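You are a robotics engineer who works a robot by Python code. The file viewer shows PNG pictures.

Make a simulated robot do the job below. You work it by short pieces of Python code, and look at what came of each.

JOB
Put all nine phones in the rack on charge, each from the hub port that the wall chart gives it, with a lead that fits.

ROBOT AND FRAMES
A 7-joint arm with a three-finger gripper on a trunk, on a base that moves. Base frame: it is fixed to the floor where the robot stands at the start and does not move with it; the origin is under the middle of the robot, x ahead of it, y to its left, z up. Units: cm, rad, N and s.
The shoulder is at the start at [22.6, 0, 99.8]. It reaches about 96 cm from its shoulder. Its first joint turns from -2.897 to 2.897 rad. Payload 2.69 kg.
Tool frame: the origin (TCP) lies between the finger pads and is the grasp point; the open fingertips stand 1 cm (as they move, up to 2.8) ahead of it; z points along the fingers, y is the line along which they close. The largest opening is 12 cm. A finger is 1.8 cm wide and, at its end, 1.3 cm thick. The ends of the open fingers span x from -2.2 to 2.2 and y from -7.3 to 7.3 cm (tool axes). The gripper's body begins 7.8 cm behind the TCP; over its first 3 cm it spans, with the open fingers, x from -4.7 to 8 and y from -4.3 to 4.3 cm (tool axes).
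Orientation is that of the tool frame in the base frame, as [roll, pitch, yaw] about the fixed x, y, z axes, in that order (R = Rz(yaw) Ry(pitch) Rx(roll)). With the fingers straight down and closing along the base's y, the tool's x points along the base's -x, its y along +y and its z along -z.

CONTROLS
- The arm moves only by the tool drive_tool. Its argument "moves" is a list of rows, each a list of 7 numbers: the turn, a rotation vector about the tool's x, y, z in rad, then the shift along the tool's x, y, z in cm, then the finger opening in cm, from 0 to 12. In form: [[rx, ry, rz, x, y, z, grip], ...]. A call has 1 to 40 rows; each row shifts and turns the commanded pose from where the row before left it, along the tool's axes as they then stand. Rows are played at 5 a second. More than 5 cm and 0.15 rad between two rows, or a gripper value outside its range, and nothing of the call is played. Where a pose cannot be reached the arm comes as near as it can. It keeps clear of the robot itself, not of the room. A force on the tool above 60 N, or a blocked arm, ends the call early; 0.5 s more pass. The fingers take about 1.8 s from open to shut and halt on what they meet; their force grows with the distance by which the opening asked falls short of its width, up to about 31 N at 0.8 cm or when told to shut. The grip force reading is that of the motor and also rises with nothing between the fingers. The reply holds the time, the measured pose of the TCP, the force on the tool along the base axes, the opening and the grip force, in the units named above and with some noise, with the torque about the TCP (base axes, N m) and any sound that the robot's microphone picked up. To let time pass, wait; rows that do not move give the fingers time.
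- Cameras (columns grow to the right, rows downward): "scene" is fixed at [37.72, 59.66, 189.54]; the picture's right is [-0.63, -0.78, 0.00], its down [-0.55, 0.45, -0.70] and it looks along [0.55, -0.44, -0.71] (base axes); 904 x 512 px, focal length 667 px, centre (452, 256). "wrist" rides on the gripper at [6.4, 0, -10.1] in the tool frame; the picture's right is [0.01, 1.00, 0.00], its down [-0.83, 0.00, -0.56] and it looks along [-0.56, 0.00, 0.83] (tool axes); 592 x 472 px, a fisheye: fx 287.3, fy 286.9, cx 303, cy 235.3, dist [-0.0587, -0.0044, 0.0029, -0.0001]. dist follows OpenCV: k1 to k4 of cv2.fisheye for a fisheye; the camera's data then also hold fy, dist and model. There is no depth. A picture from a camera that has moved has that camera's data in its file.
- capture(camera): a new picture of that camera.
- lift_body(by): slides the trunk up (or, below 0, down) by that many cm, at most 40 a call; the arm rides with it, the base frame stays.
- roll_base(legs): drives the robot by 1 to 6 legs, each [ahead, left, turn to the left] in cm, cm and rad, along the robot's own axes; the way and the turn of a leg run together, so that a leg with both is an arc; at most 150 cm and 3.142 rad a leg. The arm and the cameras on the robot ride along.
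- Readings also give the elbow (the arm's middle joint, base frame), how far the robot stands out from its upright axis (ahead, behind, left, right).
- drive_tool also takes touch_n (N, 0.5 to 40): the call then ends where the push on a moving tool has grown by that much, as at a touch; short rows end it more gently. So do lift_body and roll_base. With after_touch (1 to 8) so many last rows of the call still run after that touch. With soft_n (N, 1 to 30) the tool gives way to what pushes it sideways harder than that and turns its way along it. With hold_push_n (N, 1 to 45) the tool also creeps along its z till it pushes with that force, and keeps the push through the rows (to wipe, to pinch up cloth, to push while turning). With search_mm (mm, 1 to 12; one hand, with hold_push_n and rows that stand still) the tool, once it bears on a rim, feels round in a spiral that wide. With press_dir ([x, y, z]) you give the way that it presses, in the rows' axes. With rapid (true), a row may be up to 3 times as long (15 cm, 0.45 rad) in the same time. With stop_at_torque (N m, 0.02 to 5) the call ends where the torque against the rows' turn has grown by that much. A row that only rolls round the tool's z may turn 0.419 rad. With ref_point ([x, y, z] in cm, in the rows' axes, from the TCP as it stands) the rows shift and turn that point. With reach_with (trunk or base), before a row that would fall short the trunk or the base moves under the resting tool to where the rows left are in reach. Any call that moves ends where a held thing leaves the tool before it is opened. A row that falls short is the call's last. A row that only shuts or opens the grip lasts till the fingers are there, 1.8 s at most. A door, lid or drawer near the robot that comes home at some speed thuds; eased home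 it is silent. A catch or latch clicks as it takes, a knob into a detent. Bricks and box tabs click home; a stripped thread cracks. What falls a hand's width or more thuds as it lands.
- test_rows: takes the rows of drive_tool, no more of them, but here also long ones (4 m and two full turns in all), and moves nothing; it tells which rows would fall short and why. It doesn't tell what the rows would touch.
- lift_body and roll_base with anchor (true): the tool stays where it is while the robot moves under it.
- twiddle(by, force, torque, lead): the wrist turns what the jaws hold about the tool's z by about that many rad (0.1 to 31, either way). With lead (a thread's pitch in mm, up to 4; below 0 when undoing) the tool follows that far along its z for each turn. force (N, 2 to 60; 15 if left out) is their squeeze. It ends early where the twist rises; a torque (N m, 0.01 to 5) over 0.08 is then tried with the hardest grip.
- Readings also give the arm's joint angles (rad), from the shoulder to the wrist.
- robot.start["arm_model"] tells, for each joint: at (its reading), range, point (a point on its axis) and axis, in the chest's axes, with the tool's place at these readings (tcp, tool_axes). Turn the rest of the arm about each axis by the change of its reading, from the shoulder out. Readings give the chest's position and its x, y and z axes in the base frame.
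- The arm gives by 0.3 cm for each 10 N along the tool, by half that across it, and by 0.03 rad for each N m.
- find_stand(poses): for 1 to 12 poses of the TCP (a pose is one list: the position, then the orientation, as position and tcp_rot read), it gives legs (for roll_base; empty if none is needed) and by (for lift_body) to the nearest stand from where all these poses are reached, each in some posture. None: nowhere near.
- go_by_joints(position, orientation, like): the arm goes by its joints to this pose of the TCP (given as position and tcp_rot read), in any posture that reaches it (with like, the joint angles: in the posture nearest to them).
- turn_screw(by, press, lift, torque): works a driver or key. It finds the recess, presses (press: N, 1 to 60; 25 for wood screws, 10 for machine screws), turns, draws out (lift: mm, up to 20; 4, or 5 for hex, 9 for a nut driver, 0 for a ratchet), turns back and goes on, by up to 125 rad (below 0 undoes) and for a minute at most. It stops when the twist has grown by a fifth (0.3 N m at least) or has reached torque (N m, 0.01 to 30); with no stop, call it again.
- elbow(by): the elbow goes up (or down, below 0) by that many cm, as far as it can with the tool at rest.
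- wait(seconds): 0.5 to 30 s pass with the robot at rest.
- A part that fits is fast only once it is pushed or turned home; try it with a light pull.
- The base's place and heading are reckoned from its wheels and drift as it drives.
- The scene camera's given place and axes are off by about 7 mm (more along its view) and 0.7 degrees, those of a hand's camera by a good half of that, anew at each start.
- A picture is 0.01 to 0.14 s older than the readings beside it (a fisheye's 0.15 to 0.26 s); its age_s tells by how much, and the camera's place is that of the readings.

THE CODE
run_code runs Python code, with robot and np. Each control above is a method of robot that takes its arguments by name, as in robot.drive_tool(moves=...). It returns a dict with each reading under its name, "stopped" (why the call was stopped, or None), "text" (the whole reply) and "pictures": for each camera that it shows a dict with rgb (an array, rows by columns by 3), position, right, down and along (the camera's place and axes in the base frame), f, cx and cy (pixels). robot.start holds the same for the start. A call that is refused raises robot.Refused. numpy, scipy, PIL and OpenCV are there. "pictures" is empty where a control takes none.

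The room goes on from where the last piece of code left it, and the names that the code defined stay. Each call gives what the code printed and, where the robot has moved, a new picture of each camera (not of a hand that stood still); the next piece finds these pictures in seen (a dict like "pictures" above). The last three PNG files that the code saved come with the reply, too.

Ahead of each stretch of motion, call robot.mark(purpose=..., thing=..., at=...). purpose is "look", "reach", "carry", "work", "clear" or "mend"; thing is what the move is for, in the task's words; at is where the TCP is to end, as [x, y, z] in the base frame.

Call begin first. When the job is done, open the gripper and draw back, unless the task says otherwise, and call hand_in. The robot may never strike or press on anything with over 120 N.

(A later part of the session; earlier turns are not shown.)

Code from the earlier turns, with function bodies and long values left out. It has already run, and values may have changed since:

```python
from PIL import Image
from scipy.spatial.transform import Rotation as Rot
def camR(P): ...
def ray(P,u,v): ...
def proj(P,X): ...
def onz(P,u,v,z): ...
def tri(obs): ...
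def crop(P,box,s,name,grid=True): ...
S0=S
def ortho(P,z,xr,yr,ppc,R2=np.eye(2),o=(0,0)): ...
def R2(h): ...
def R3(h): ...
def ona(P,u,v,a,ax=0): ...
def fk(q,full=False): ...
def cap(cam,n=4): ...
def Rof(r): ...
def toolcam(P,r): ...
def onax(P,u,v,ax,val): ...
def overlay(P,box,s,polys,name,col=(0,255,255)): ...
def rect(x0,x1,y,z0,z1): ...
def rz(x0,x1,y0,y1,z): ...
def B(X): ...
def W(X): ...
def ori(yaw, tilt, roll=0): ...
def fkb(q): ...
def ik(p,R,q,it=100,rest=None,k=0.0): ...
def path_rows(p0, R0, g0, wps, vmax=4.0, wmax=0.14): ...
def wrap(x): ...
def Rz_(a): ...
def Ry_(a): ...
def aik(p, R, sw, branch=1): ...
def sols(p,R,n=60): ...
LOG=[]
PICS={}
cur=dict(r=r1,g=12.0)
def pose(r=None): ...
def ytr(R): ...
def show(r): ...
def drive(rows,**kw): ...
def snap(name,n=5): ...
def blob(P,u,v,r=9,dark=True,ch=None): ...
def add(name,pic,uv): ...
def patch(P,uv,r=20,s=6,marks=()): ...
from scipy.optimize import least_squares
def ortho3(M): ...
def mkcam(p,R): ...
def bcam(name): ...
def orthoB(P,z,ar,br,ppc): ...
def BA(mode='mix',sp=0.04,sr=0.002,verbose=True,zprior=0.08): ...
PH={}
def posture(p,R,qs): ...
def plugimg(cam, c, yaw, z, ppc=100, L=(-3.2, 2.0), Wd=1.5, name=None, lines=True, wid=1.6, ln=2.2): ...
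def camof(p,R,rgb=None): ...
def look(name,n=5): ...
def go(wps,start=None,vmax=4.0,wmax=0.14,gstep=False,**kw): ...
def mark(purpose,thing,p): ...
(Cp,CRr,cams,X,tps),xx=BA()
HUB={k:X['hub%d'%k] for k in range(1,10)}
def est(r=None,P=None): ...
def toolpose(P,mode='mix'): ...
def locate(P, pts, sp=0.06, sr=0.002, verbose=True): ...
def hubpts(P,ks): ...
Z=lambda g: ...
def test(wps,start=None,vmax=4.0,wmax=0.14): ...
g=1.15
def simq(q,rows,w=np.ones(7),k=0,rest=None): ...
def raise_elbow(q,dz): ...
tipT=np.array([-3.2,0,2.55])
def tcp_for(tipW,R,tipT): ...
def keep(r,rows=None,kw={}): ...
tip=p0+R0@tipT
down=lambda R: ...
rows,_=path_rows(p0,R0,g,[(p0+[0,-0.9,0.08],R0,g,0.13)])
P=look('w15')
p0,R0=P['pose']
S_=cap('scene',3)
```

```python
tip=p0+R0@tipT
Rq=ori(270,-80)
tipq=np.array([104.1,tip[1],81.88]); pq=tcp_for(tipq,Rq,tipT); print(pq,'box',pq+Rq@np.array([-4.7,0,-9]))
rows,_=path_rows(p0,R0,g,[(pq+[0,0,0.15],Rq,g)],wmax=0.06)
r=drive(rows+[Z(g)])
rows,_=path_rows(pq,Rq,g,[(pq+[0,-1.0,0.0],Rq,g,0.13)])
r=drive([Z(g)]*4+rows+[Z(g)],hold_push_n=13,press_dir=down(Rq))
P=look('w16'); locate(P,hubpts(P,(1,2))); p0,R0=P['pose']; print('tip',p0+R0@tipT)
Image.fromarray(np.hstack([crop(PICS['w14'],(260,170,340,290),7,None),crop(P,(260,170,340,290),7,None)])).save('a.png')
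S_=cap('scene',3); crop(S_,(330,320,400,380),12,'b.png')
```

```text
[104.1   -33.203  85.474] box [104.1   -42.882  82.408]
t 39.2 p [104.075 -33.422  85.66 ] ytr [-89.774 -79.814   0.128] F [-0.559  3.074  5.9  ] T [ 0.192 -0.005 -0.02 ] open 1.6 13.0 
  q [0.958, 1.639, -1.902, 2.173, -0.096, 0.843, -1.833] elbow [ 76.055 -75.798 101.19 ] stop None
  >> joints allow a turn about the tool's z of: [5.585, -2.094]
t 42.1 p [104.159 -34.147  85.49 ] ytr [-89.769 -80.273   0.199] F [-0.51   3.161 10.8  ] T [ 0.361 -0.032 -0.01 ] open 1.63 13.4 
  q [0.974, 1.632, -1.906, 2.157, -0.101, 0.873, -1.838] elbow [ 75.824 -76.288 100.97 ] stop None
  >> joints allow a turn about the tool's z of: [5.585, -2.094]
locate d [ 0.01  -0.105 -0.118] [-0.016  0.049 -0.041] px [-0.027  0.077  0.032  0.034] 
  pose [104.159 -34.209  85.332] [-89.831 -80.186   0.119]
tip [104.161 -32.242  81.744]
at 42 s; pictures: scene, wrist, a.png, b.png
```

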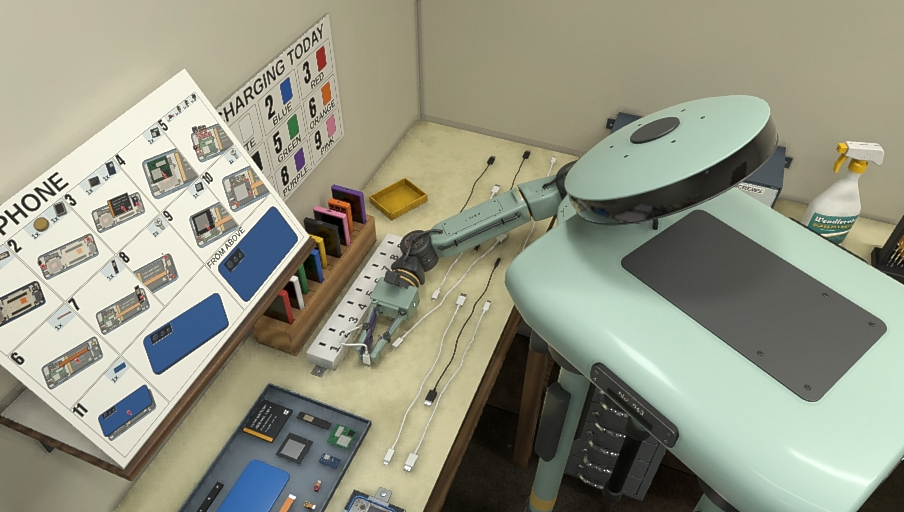

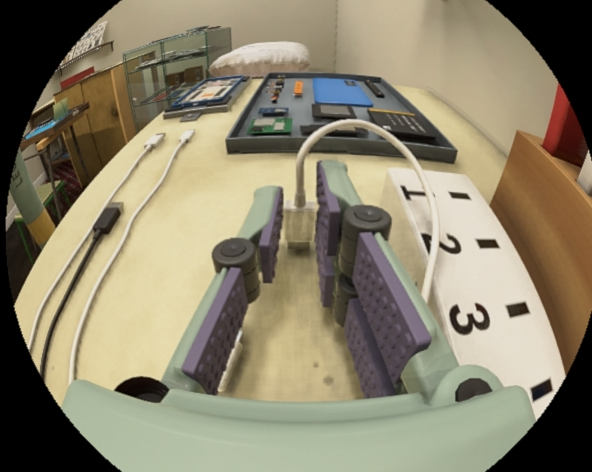

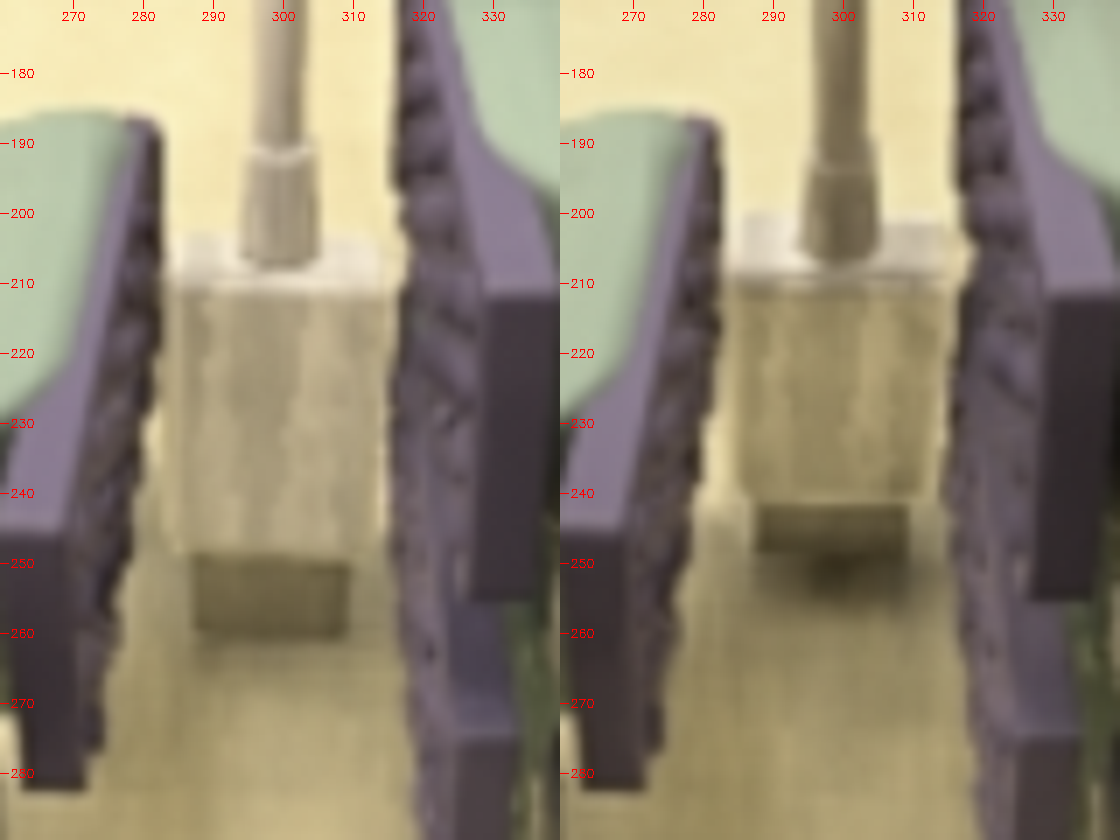

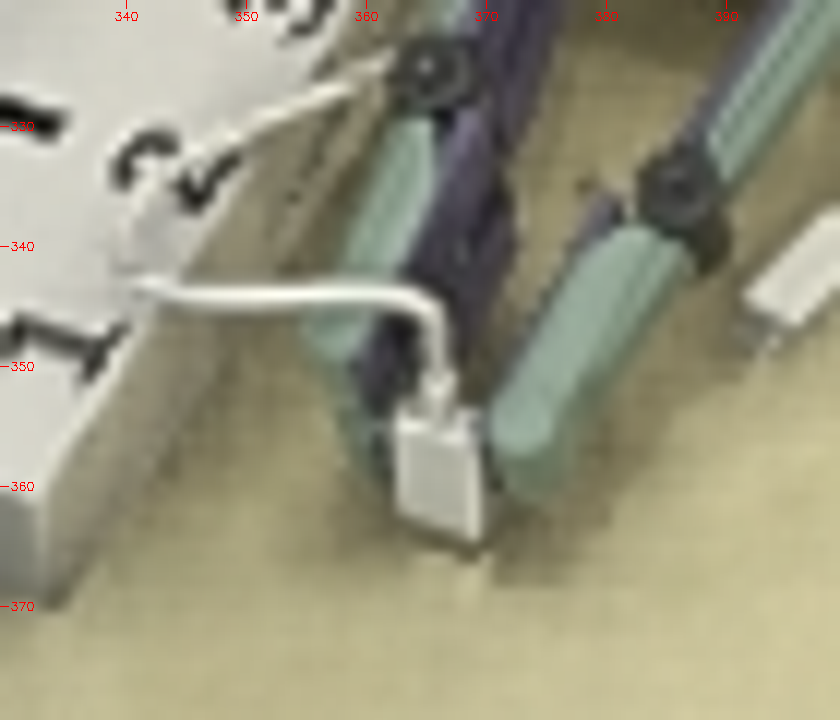

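```python
TCAM=mkcam(Cp,CRr)
DIM={'A':dict(L=2.3,t=0.72,wd=1.6,ls=0.88,ts=0.45,ws=1.2),'C':dict(L=2.3,t=0.62,wd=1.2,ls=0.65,ts=0.25,ws=0.83),'B':dict(L=2.3,t=0.8,wd=0.8,ls=1.3,ts=0.35,ws=0.35)}
def plugpt(s,u,w,v=0):
    # s=(x,z of the shoulder's centre, theta deg)
    th=np.radians(s[2]); U=np.array([-np.cos(th),0,np.sin(th)]); Wv=np.array([-np.sin(th),0,-np.cos(th)])
    return np.array([s[0],0,s[1]])+u*U+w*Wv+np.array([0,v,0])
def edges(s,k):
    d=DIM[k]; return np.array([proj(TCAM,plugpt(s,u,w))[1] for u,w in [(-d['L'],-d['t']/2),(-d['L'],d['t']/2),(0,d['t']/2),(d['ls'],d['ts']/2)]])
def fitplug(vs,k,prior,extra=None):
    vs=np.array(vs,float); ok=~np.isnan(vs)
    def f(s):
        r=list(((edges(s,k)-vs)/np.array([0.8,0.5,0.4,0.4]))[ok])
        r+=prior(s)
        return r
    s=least_squares(f,[-2.3,2.6,10]); print('plug',s.x,'res',s.fun,'tip',plugpt(s.x,DIM[k]['ls'],0)); return s.x
s0=fitplug([203,211,249,260.5],'A',lambda s:[(s[1]-2.6)/0.1])
grip0=plugpt(s0,-1.75,0); print(grip0)
def pr(s): return list((plugpt(s,-1.75,0)-grip0)[[0,2]]/0.2)
s1=fitplug([200.5,209.7,241.3,248.5],'A',pr)
for w in (.225,-.225): print(p0+R0@plugpt(s1,0.88,w))
print('finger corner',p0+R0@np.array([-2.2,0.8,2.76]),'box',p0+R0@np.array([-4.7,0,-9]))
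```

```text
plug [-2.383  2.607  2.833] res [ 0.064 -0.267  0.597 -0.408  0.067] tip [-3.262  0.     2.65 ]
[-0.635  0.     2.52 ]
plug [-2.179  3.165 16.786] res [-1.206  1.003 -0.985  0.874  0.658  0.698] tip [-3.021  0.     3.419]
[104.159 -31.578  81.745]
[104.157 -31.131  81.8  ]
finger corner [104.958 -31.862  82.696] box [104.194 -43.878  82.235]
at 42 s; pictures: none, as the robot has not moved
```

```python
ref=np.array([203.3,211,248.7,260.2]); sref=np.array([-2.36,2.62,0.]); BIAS={'A':ref-edges(sref,'A')}; print(BIAS)
def pr(s): return list((plugpt(s,-1.75,0)-plugpt(sref,-1.75,0))[[0,2]]/0.25)+[((p0+R0@plugpt(s,0.9,0.2))[2]-81.82)/0.08]
s1=fitplug(np.array([200.5,210,241.3,248.5])-BIAS['A'],'A',pr)
tipT=plugpt(s1,0.9,0); Ri=ori(270,-(90-s1[2]))
mark('carry','first white lead, USB plug to hub port 1',tcp_for(HUB[1]-[0,0,0.9],Ri,tipT))
pa=tcp_for(HUB[1]+[0,0,1.1],Ri,tipT)
rows,_=path_rows(p0,R0,g,[(p0+[0,0,1.2],R0,g,1.2),(p0+[0.5,0.5,6],Ri,g,2.5),(pa+[-1.5,0,2],Ri,g,2.5),(pa,Ri,g,1.0)])
r=drive(rows+[Z(g)])
P=look('w17'); 
crop(P,(240,150,360,330),7,'a.png')
S_=cap('scene',3); crop(S_,(280,240,420,380),7,'b.png')
```

```text
{'A': array([ 1.587,  2.256,  0.248, -0.017])}
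plug [-2.118  3.104 14.763] res [-1.093  1.043 -1.449  1.175  0.738  0.15  -0.218] tip [-2.969  0.     3.328]
t 44.5 p [113.213 -33.192  89.62 ] ytr [-90.407 -74.599  -0.009] F [-1.007  0.455 -1.   ] T [0.023 0.021 0.   ] open 1.6 13.2 
  q [0.763, 1.742, -1.792, 1.936, -0.049, 0.897, -1.702] elbow [ 83.079 -73.579 105.28 ] stop None
  >> joints allow a turn about the tool's z of: [5.236, -2.094]
at 45 s; pictures: scene, wrist, a.png, b.png
```

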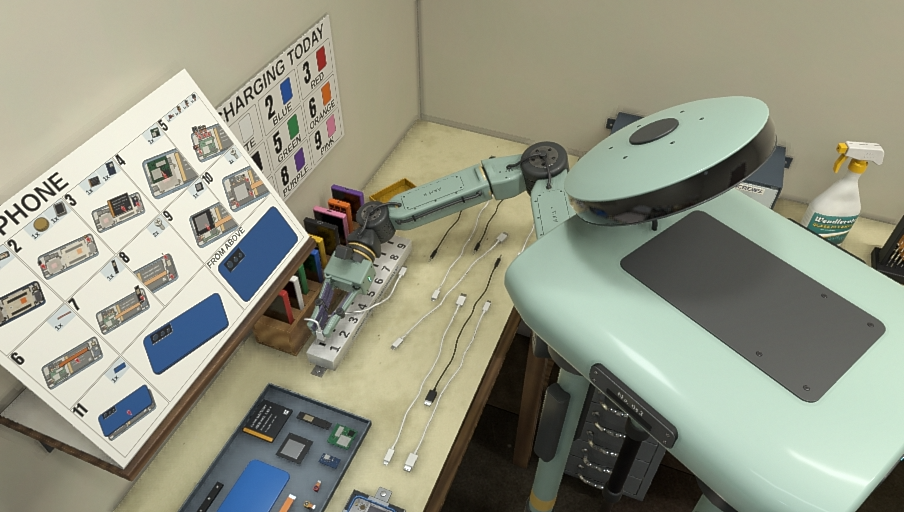

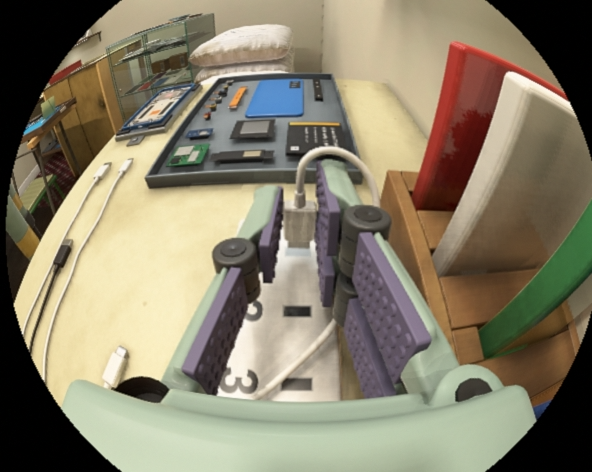

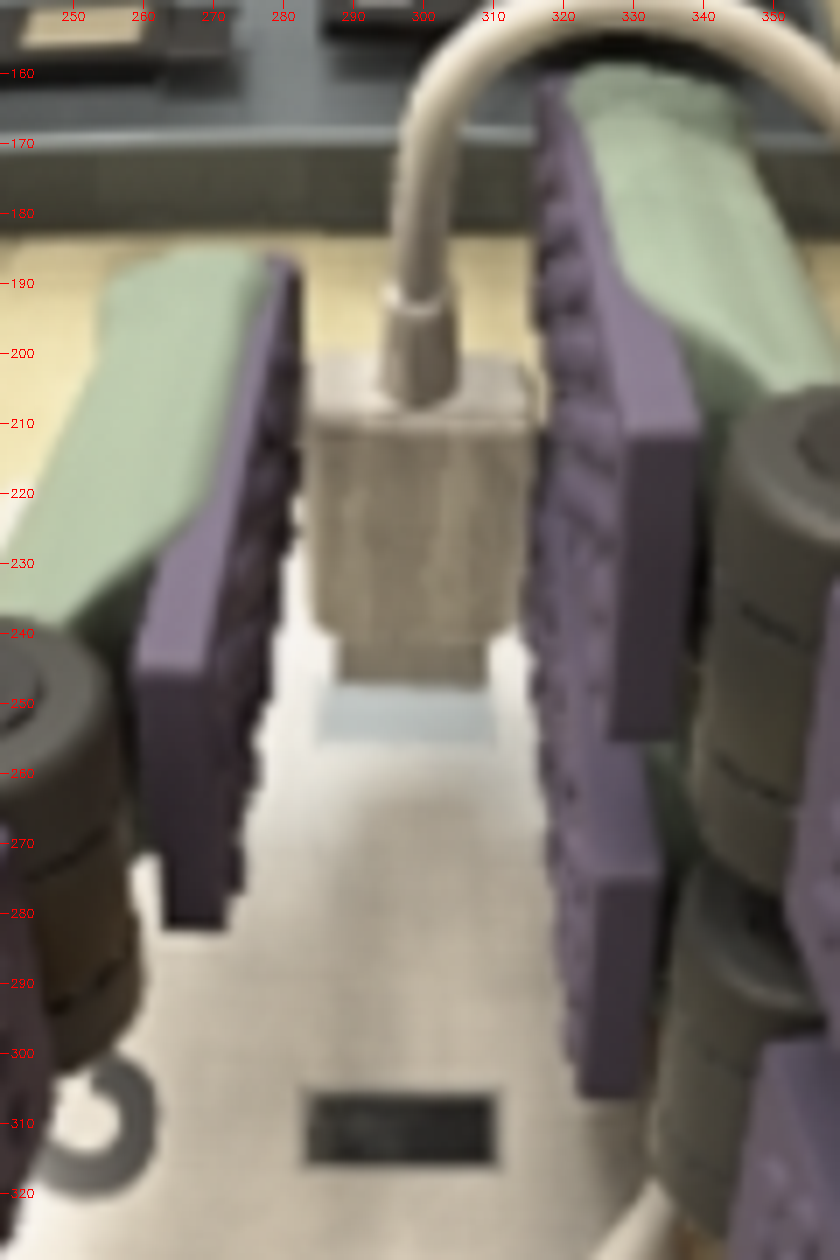

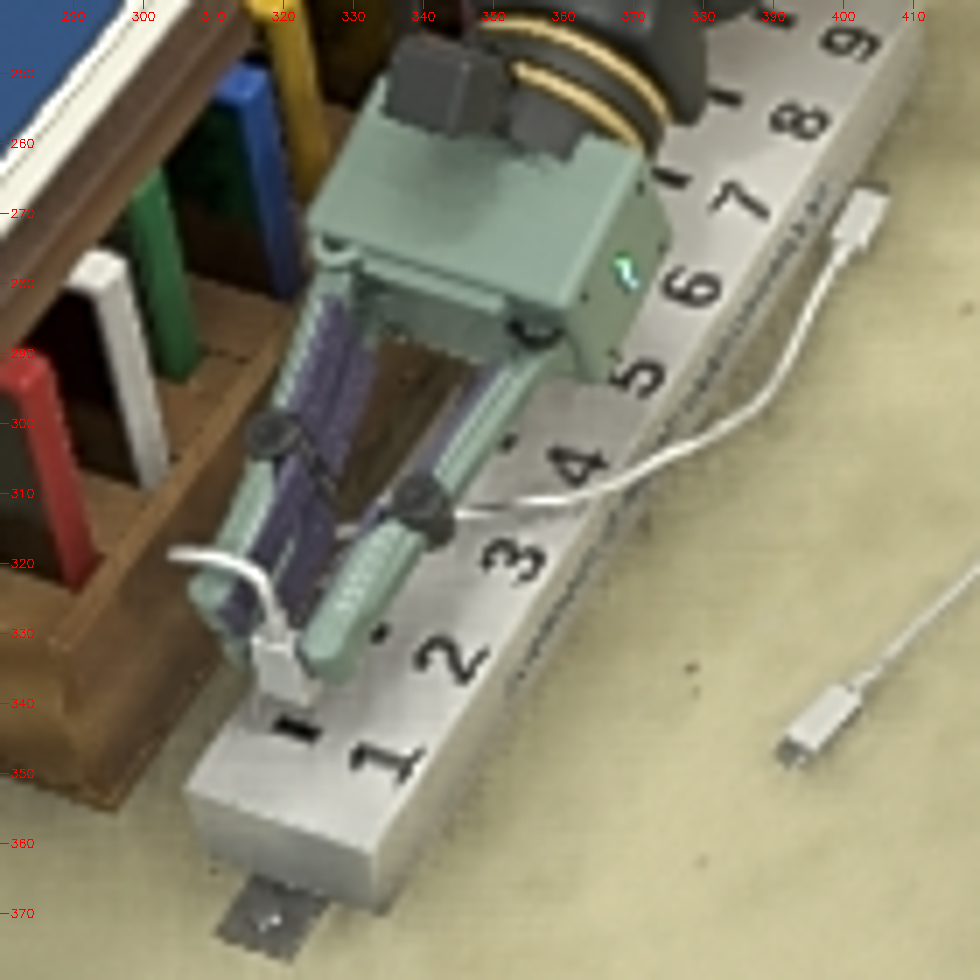

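```python
PH['purple']=np.array([122.5,-61.07,97.68])
sp={}
SB=dict(S0,position=B(S0['position']),right=B(S0['right']),down=B(S0['down']),along=B(S0['along']))
for k,(u,v) in {1:(322,343.5),2:(331.7,329.3),3:(341,315.5),4:(350,302),5:(358.5,289),6:(367,277),7:(375,265),8:(382.7,253.5),9:(390,242)}.items(): sp['hub%d'%k]=(HUB[k],blob(S0,u,v,6))
sp['pink']=(PH['pink']-[0,0,0.05],blob(S0,329.5,210.5,3)); sp['orange']=(PH['orange']-[0,0,0.05],blob(S0,338.5,201.3,2))
sp['speck1']=(X['speck1'],blob(S0,378.3,335,2)); sp['bar2']=(X['bar2'],np.array([433,254.])); sp['A7']=(X['A7'],np.array([430.5,395.7])); sp['bar7']=(X['bar7'],np.array([497.3,262]))
def scam(x,rgb=None):
    R=Rot.from_rotvec(x[3:]).as_matrix()@ortho3(camR(SB)); return dict(f=667.,cx=452.,cy=256.,position=SB['position']+x[:3],right=R[:,0],down=R[:,1],along=R[:,2],rgb=rgb)
f=lambda x:np.r_[np.concatenate([(proj(scam(x),Xw)-uv)/(0.1 if n.startswith('hub') else 0.3) for n,(Xw,uv) in sp.items()]),x[:3]/1.0,x[3:]/0.015]
s=least_squares(f,np.zeros(6),loss='soft_l1'); SX=s.x; print(SX)
for n,(Xw,uv) in sp.items(): print(n,proj(scam(SX),Xw)-uv,end=';')
def scene(n=3): return scam(SX,cap('scene',n)['rgb'])
SC=scam(SX,S_['rgb'])
locate(P,hubpts(P,(2,))+[(HUB[1]+[0,-0.27,0],np.array([297.4,255.6]),0.6)]); p0,R0=P['pose']
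def plugwire(s,k,p,R):
    d=DIM[k]; out=[]
    for (u0,u1,t,wd) in [(-d['L'],0,d['t'],d['wd']),(0,d['ls'],d['ts'],d['ws'])]:
        for w in (-t/2,t/2): out.append([p+R@plugpt(s,u,w,v) for u,v in [(u0,-wd/2),(u0,wd/2),(u1,wd/2),(u1,-wd/2),(u0,-wd/2)]])
    out.append([p+R@plugpt(s,u,0) for u in (-d['L']-0.9,-d['L'])])
    return out
wire=plugwire(s1,'A',p0,R0)
a=overlay(SC,(305,318,340,352),24,wire,None); b=crop(SC,(305,318,340,352),24,None)
Image.fromarray(np.hstack([a,b])).save('a.png')
overlay(P['cam'],(270,180,330,270),12,wire,'b.png')
print('tip',p0+R0@tipT,HUB[1])
```

```text
[-0.04  -0.458 -0.732 -0.004  0.012  0.001]
hub1 [ 0.078 -0.005];hub2 [-0.07  -0.034];hub3 [ 0.003 -0.023];hub4 [-0.059 -0.031];hub5 [ 0.009 -0.004];hub6 [ 0.043 -0.024];hub7 [ 0.049 -0.032];hub8 [0.031 0.01 ];hub9 [-0.011 -0.007];pink [-1.954  2.158];orange [-0.519  2.138];speck1 [-0.129  0.308];bar2 [0.022 0.009];A7 [0.264 0.618];bar7 [-0.172  0.278];locate d [ 0.007 -0.202 -0.038] [-0.018 -0.002  0.003] px [ 0.014  0.158 -0.054 -0.369] 
  pose [113.168 -33.351  89.678] [-90.332 -74.628   0.024]
tip [113.184 -30.929  85.913] [113.074 -30.782  85.227]
at 45 s; pictures: a.png, b.png
```

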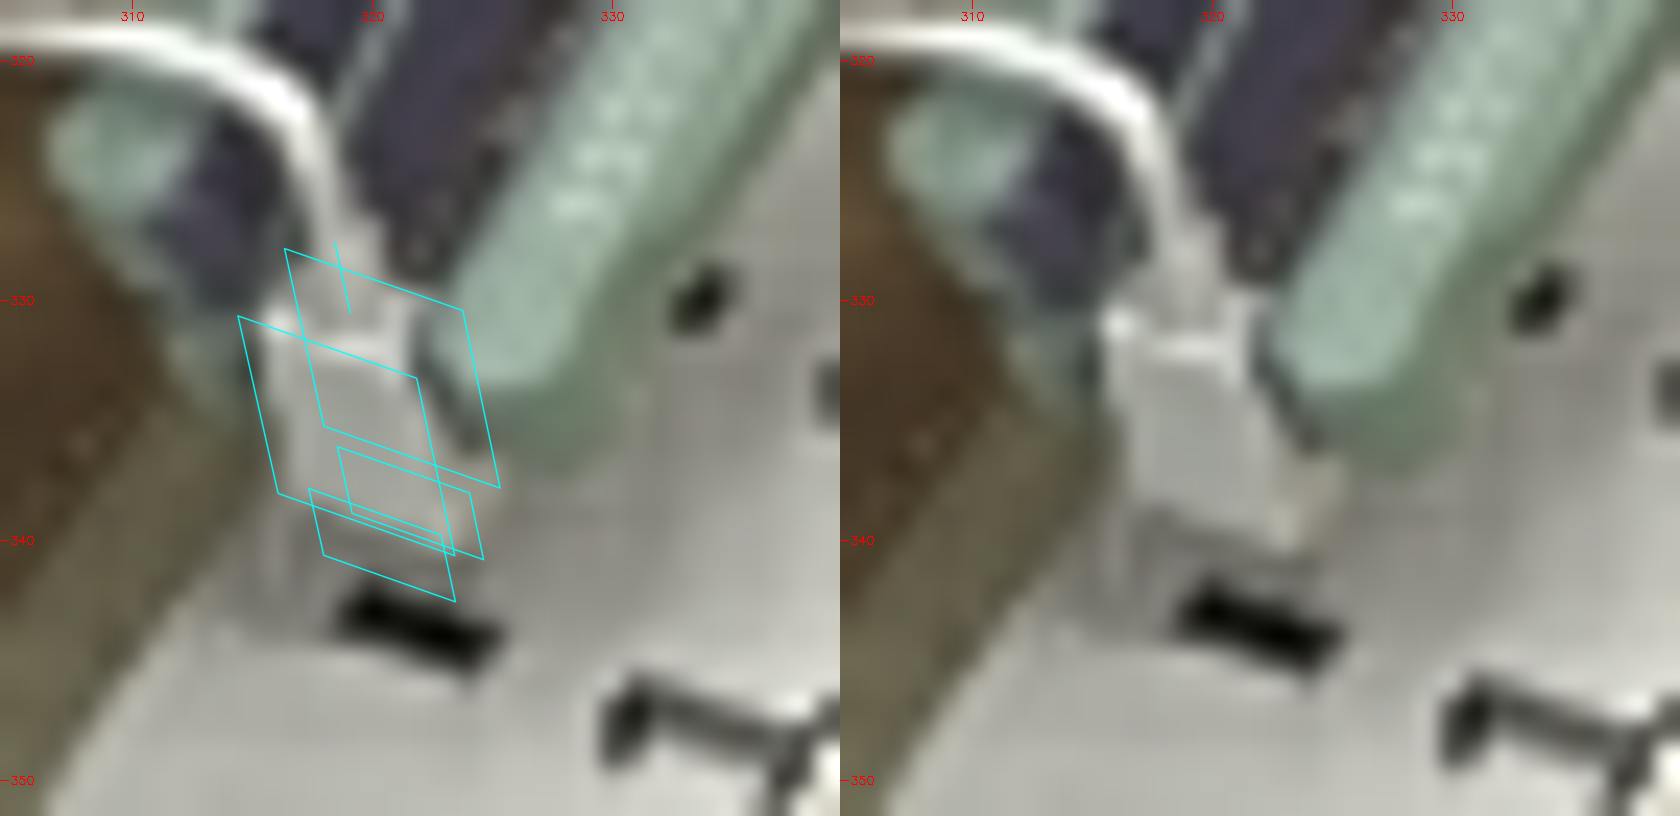

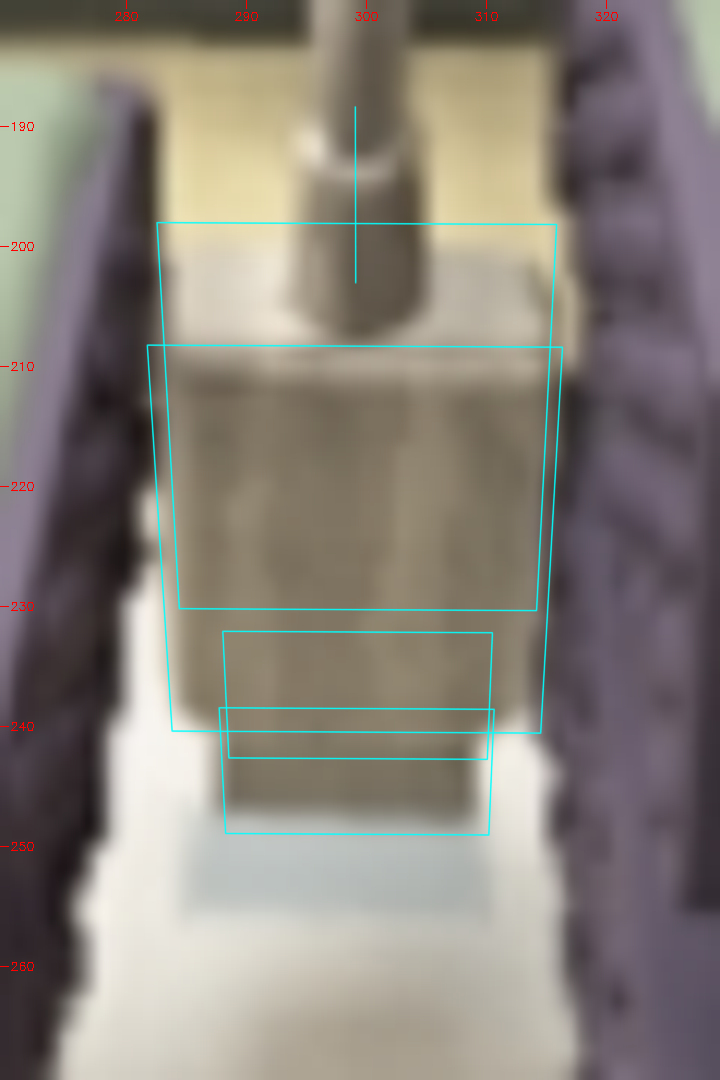

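```python
def sil(s,u,w,su,sw,rho,sign):
    # picture row of a rounded edge; (su,sw) point outward
    c=plugpt(s,u-su*rho,w-sw*rho); d=np.linalg.norm(c-Cp)
    return proj(TCAM,c)[1]+sign*287*rho/d
def edges3(s,k):
    d=DIM[k]; return np.array([sil(s,-d['L'],-d['t']/2,-1,-1,0.13,-1),sil(s,0,d['t']/2,1,1,0.13,1),proj(TCAM,plugpt(s,d['ls'],d['ts']/2))[1]])
DIM['A'].update(L=2.4,t=0.8,ls=0.85)
s=least_squares(lambda s:np.r_[edges3(s,'A')-[203.3,248.7,260.2],(s[1]-2.55)/0.1,s[2]/1],[-2.3,2.6,0]); print(s.x,s.fun); sref=s.x; BIAS['A']=-s.fun[:3]
def f(s):
    return np.r_[(edges3(s,'A')+BIAS['A']-[200.3,240.5,247.3])/0.3,(proj(SC,p0+R0@plugpt(s,-2.36,-0.36))-[319.0,332.0])/0.4,(proj(SC,p0+R0@plugpt(s,-0.04,-0.36))-[319.9,339.9])/0.4,(plugpt(s,-1.8,0)-plugpt(sref,-1.8,0))[[0,2]]/0.25]
s=least_squares(f,s1); s2=s.x; print(s2,s.fun); tipT=plugpt(s2,0.9,0)+[0,-0.04,0]; print(tipT,'tip',p0+R0@tipT,HUB[1])
```

```text
[-2.439  2.608  0.386] [-1.202  0.627  0.829  0.582  0.386]
[-2.204  3.192 17.855] [ 0.729 -1.437  0.945 -1.74  -0.535 -0.72  -0.447  0.595  0.178]
[-3.061 -0.04   3.468] tip [113.144 -30.818  85.807] [113.074 -30.782  85.227]
at 45 s; pictures: none, as the robot has not moved
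```

```python
Ri=ori(270,-72)
mark('work','plug the first white lead into hub port 1',tcp_for(HUB[1]-[0,0,0.9],Ri,tipT))
r=go([(tcp_for(HUB[1]+[0,0,0.35],Ri,tipT),Ri,g,0.2),(tcp_for(HUB[1]+[0,0,-1.15],Ri,tipT),Ri,g,0.1)],start=(p0,R0),touch_n=6,wmax=0.03)
P=look('w18'); locate(P,hubpts(P,(2,))); p0,R0=P['pose']; print('tip',p0+R0@tipT-HUB[1])
crop(P,(250,170,350,290),8,'a.png')
SC=scene(); crop(SC,(300,310,350,360),16,'b.png')
```

```text
t 47.3 p [113.071 -33.158  89.01 ] ytr [-89.932 -72.48    0.165] F [ 2.131  0.518 -1.1  ] T [ 0.031 -0.087 -0.06 ] open 1.64 13.4 
  q [0.754, 1.759, -1.799, 1.943, -0.072, 0.885, -1.689] elbow [ 83.202 -73.89  105.73 ] stop stopped in row 11: the force on the tool changed by as much as was asked; the commanded pose now lies on the row's line, as far along as the tool got
  >> joints allow a turn about the tool's z of: [5.061, -2.094]
  >> stopped in row 11: the force on the tool changed by as much as was asked; the commanded pose now lies on the row's line, as far along as the tool got
locate d [-0.036 -0.243 -0.053] [-0.022  0.009 -0.003] px [-0.03   0.103] 
  pose [113.037 -33.187  89.056] [-89.982 -72.49    0.129]
tip [-0.068 -0.018 -0.134]
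at 47 s; pictures: scene, wrist, a.png, b.png
```

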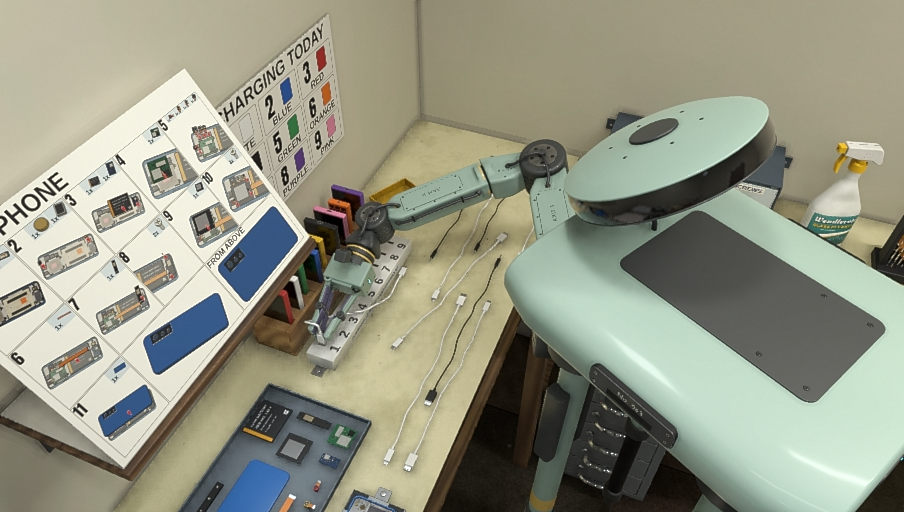

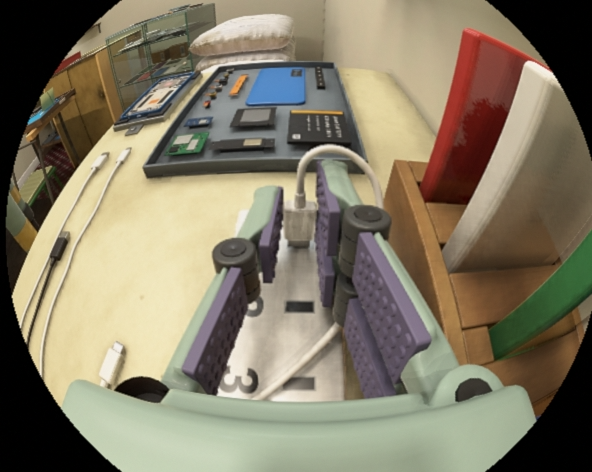

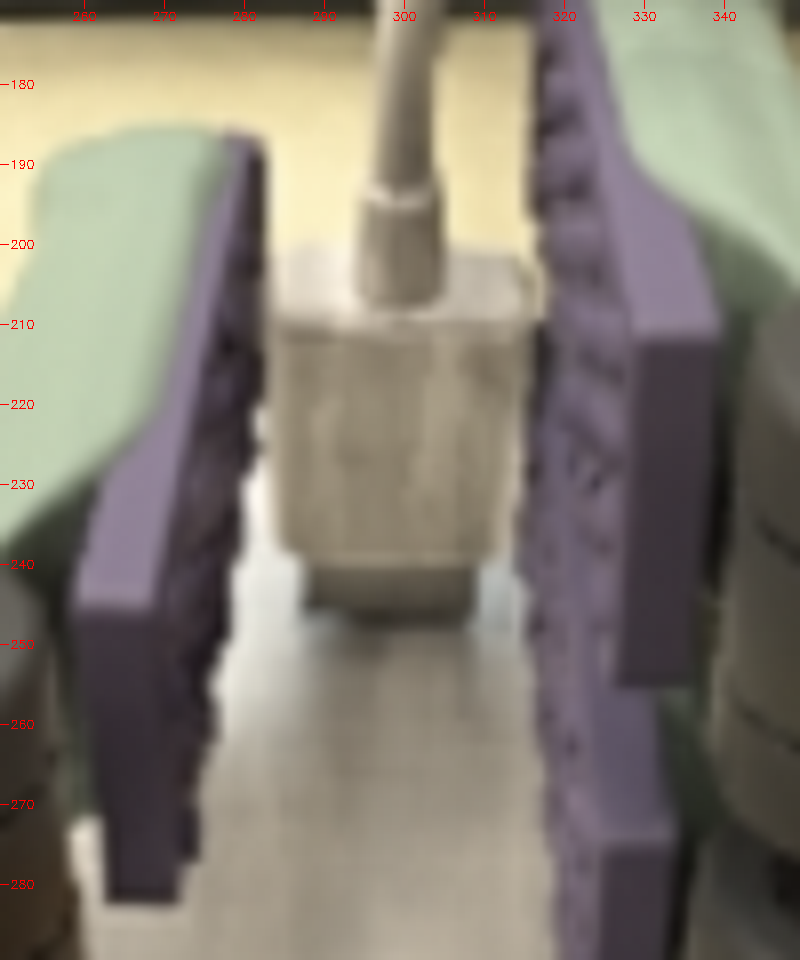

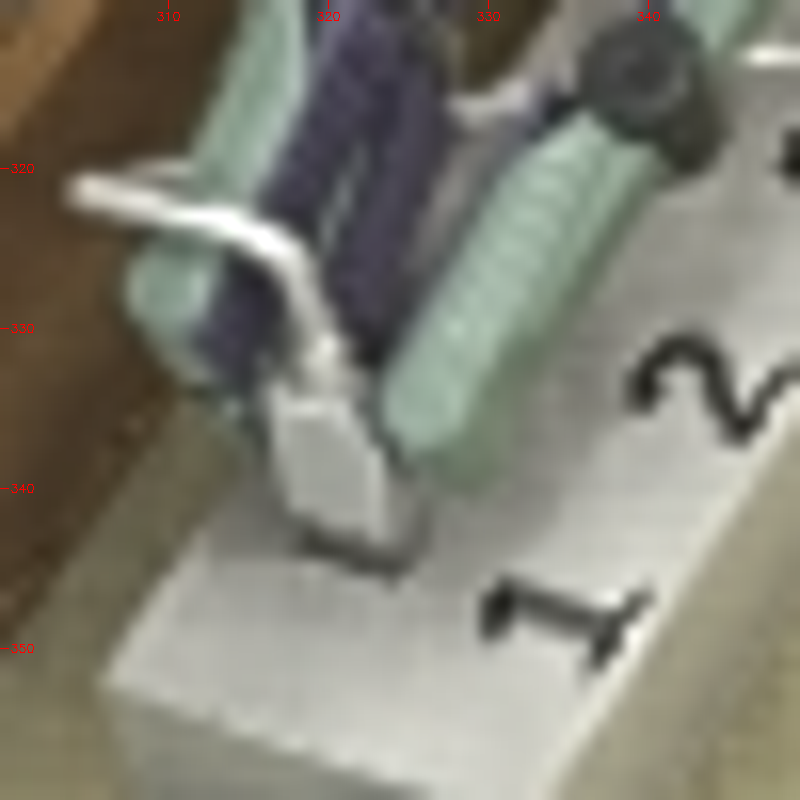

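```python
rows,_=path_rows(p0,R0,g,[(p0+[0.08,0,0.0],R0,g)])
r=drive(rows+[Z(g)]*8,hold_push_n=14,press_dir=down(R0))
P=look('w19'); locate(P,hubpts(P,(2,))); p0,R0=P['pose']; print('tip',p0+R0@tipT-HUB[1])
crop(P,(250,170,350,290),8,'a.png')
SC=scene(); crop(SC,(300,310,350,360),16,'b.png')
```

```text
t 49.3 p [113.16  -33.082  88.53 ] ytr [-89.954 -72.537  -0.045] F [0.663 1.578 9.5  ] T [ 0.259 -0.009 -0.02 ] open 1.64 13.5 
  q [0.749, 1.749, -1.808, 1.936, -0.079, 0.887, -1.691] elbow [ 83.348 -73.651 105.58 ] stop None
  >> mean force: [0.15, 1.87, 10.57]
  >> joints allow a turn about the tool's z of: [5.236, -2.094]
locate d [-0.067 -0.136 -0.044] [-0.015  0.012 -0.005] px [-0.048  0.082] 
  pose [113.096 -33.132  88.506] [-89.968 -72.544  -0.088]
tip [-0.025  0.041 -0.682]
at 49 s; pictures: scene, wrist, a.png, b.png
```

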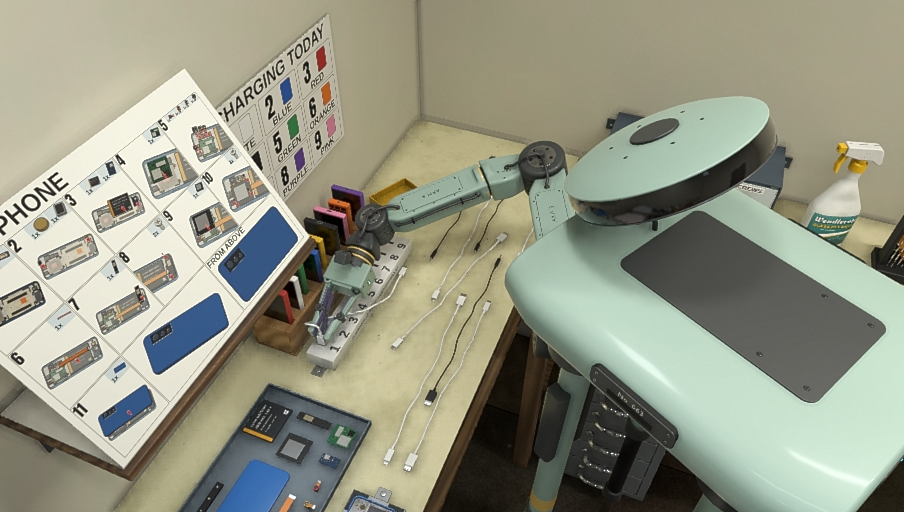

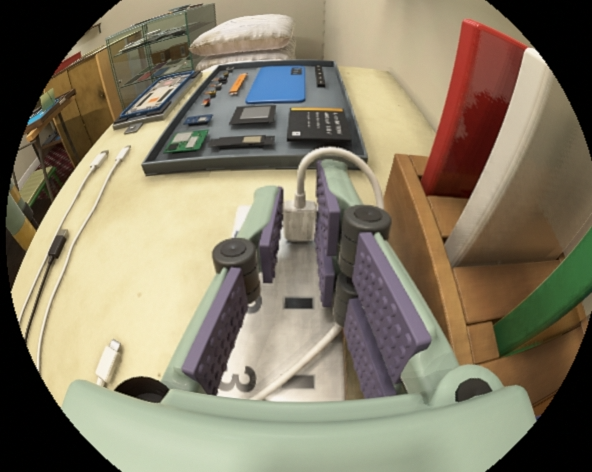

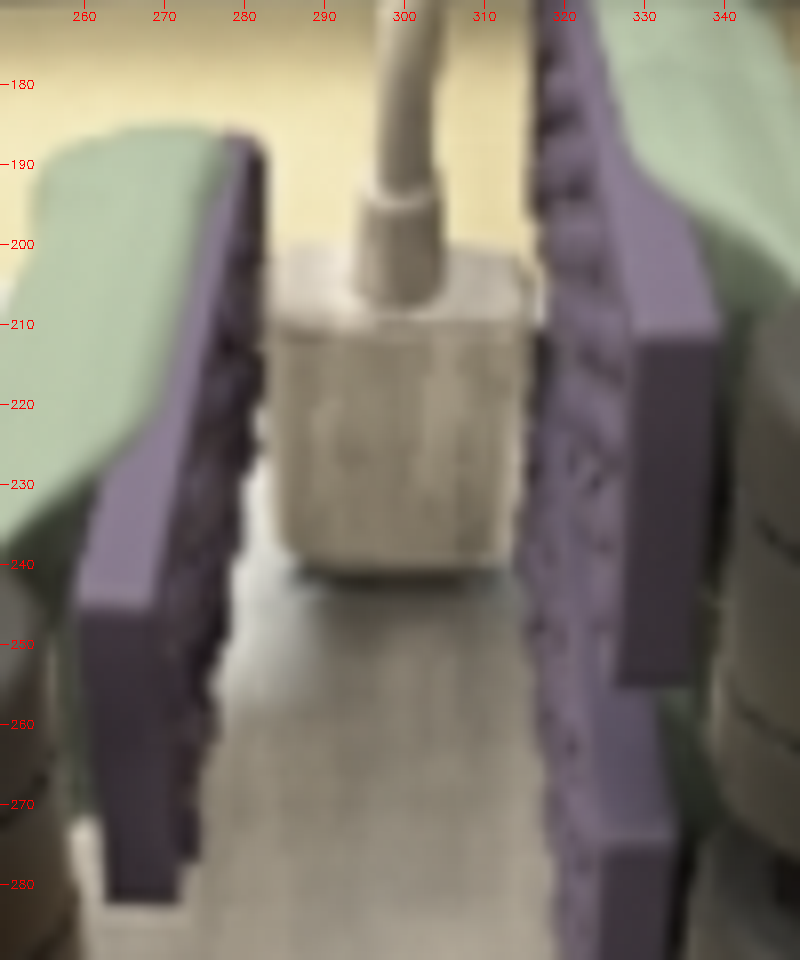

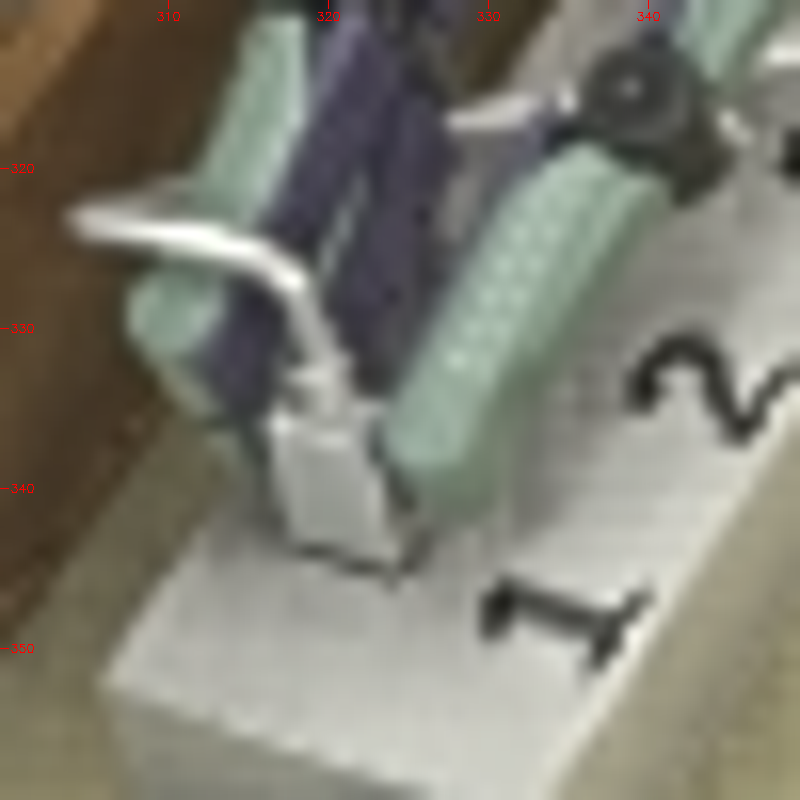

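```python
r=drive([Z(0.6)]*9,hold_push_n=20,press_dir=down(R0))
P=look('w20'); locate(P,hubpts(P,(2,))); p0,R0=P['pose']; print('tip',p0+R0@tipT-HUB[1],'corner',p0+R0@np.array([-2.2,0.8,2.76])-HUB[1])
crop(P,(250,170,350,290),8,'a.png')
SC=scene(); crop(SC,(300,310,350,360),16,'b.png')
```

```text
t 51.9 p [113.125 -32.981  88.14 ] ytr [-89.798 -73.124   0.692] F [ 0.387  2.309 20.9  ] T [ 0.426 -0.241 -0.02 ] open 1.6 31.2 
  q [0.752, 1.73, -1.81, 1.936, -0.087, 0.885, -1.707] elbow [ 83.566 -73.591 104.36 ] stop None
  >> mean force: [0.24, 1.75, 19.7]
  >> joints allow a turn about the tool's z of: [5.236, -2.094]
  >> heard: snap
locate d [-0.066 -0.196 -0.056] [-0.015  0.011 -0.005] px [-0.047  0.093] 
  pose [113.059 -33.165  88.169] [-89.869 -73.146   0.677]
tip [-0.014  0.05  -0.994] corner [ 0.815 -0.377  0.045]
at 52 s; pictures: scene, wrist, a.png, b.png
```

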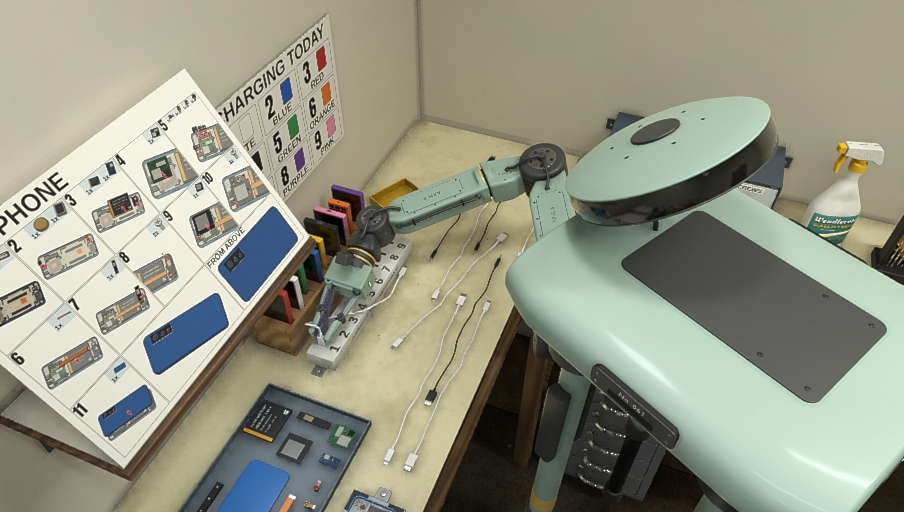

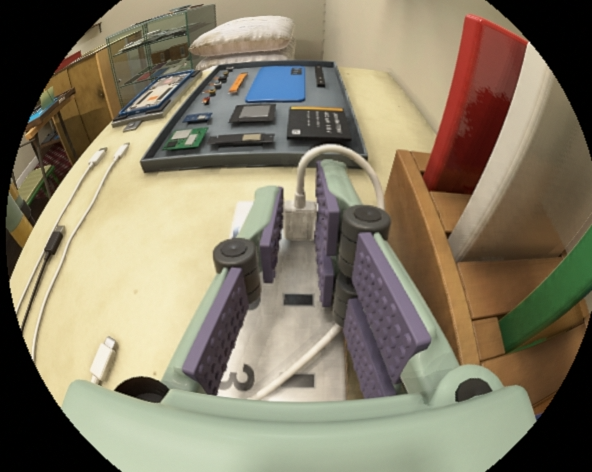

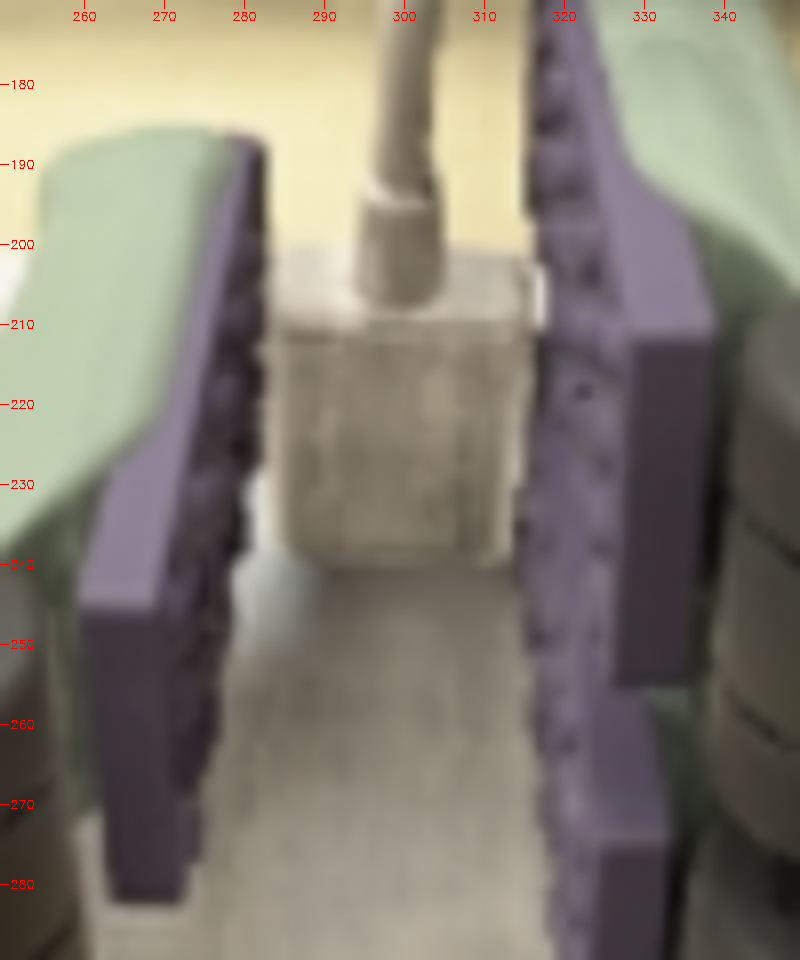

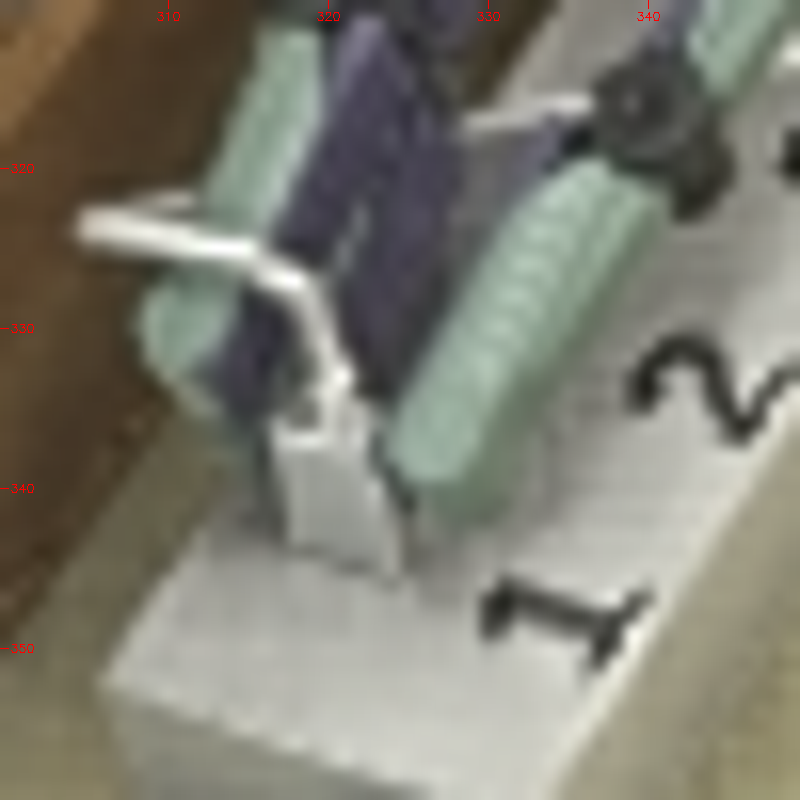

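```python
g=0.6
rows,_=path_rows(p0,R0,g,[(p0+[0,0,0.48],R0,g,0.16)])
r=drive(rows+[Z(g)]*2)
P=look('w21'); locate(P,hubpts(P,(2,))); p0,R0=P['pose']; print('tip',p0+R0@tipT-HUB[1])
SC=scene(); Image.fromarray(ortho(SC,82.2,(96,116),(-66,-36),40)).save('a.png')
crop(SC,(370,250,430,310),14,'b.png')
```

```text
t 53.0 p [113.145 -32.947  88.17 ] ytr [-89.791 -72.54    0.337] F [0.762 1.752 7.9  ] T [ 0.192 -0.189 -0.09 ] open 1.6 30.6 
  q [0.75, 1.74, -1.806, 1.937, -0.093, 0.881, -1.693] elbow [ 83.578 -73.528 105.01 ] stop None
  >> mean force: [-0.67, 2.1, 7.18]
  >> joints allow a turn about the tool's z of: [5.236, -2.094]
locate d [-0.069 -0.218 -0.055] [-0.016  0.011 -0.005] px [-0.049  0.095] 
  pose [113.074 -33.141  88.23 ] [-89.93  -72.461   0.429]
tip [-0.013  0.026 -0.961]
at 53 s; pictures: scene, wrist, a.png, b.png
```

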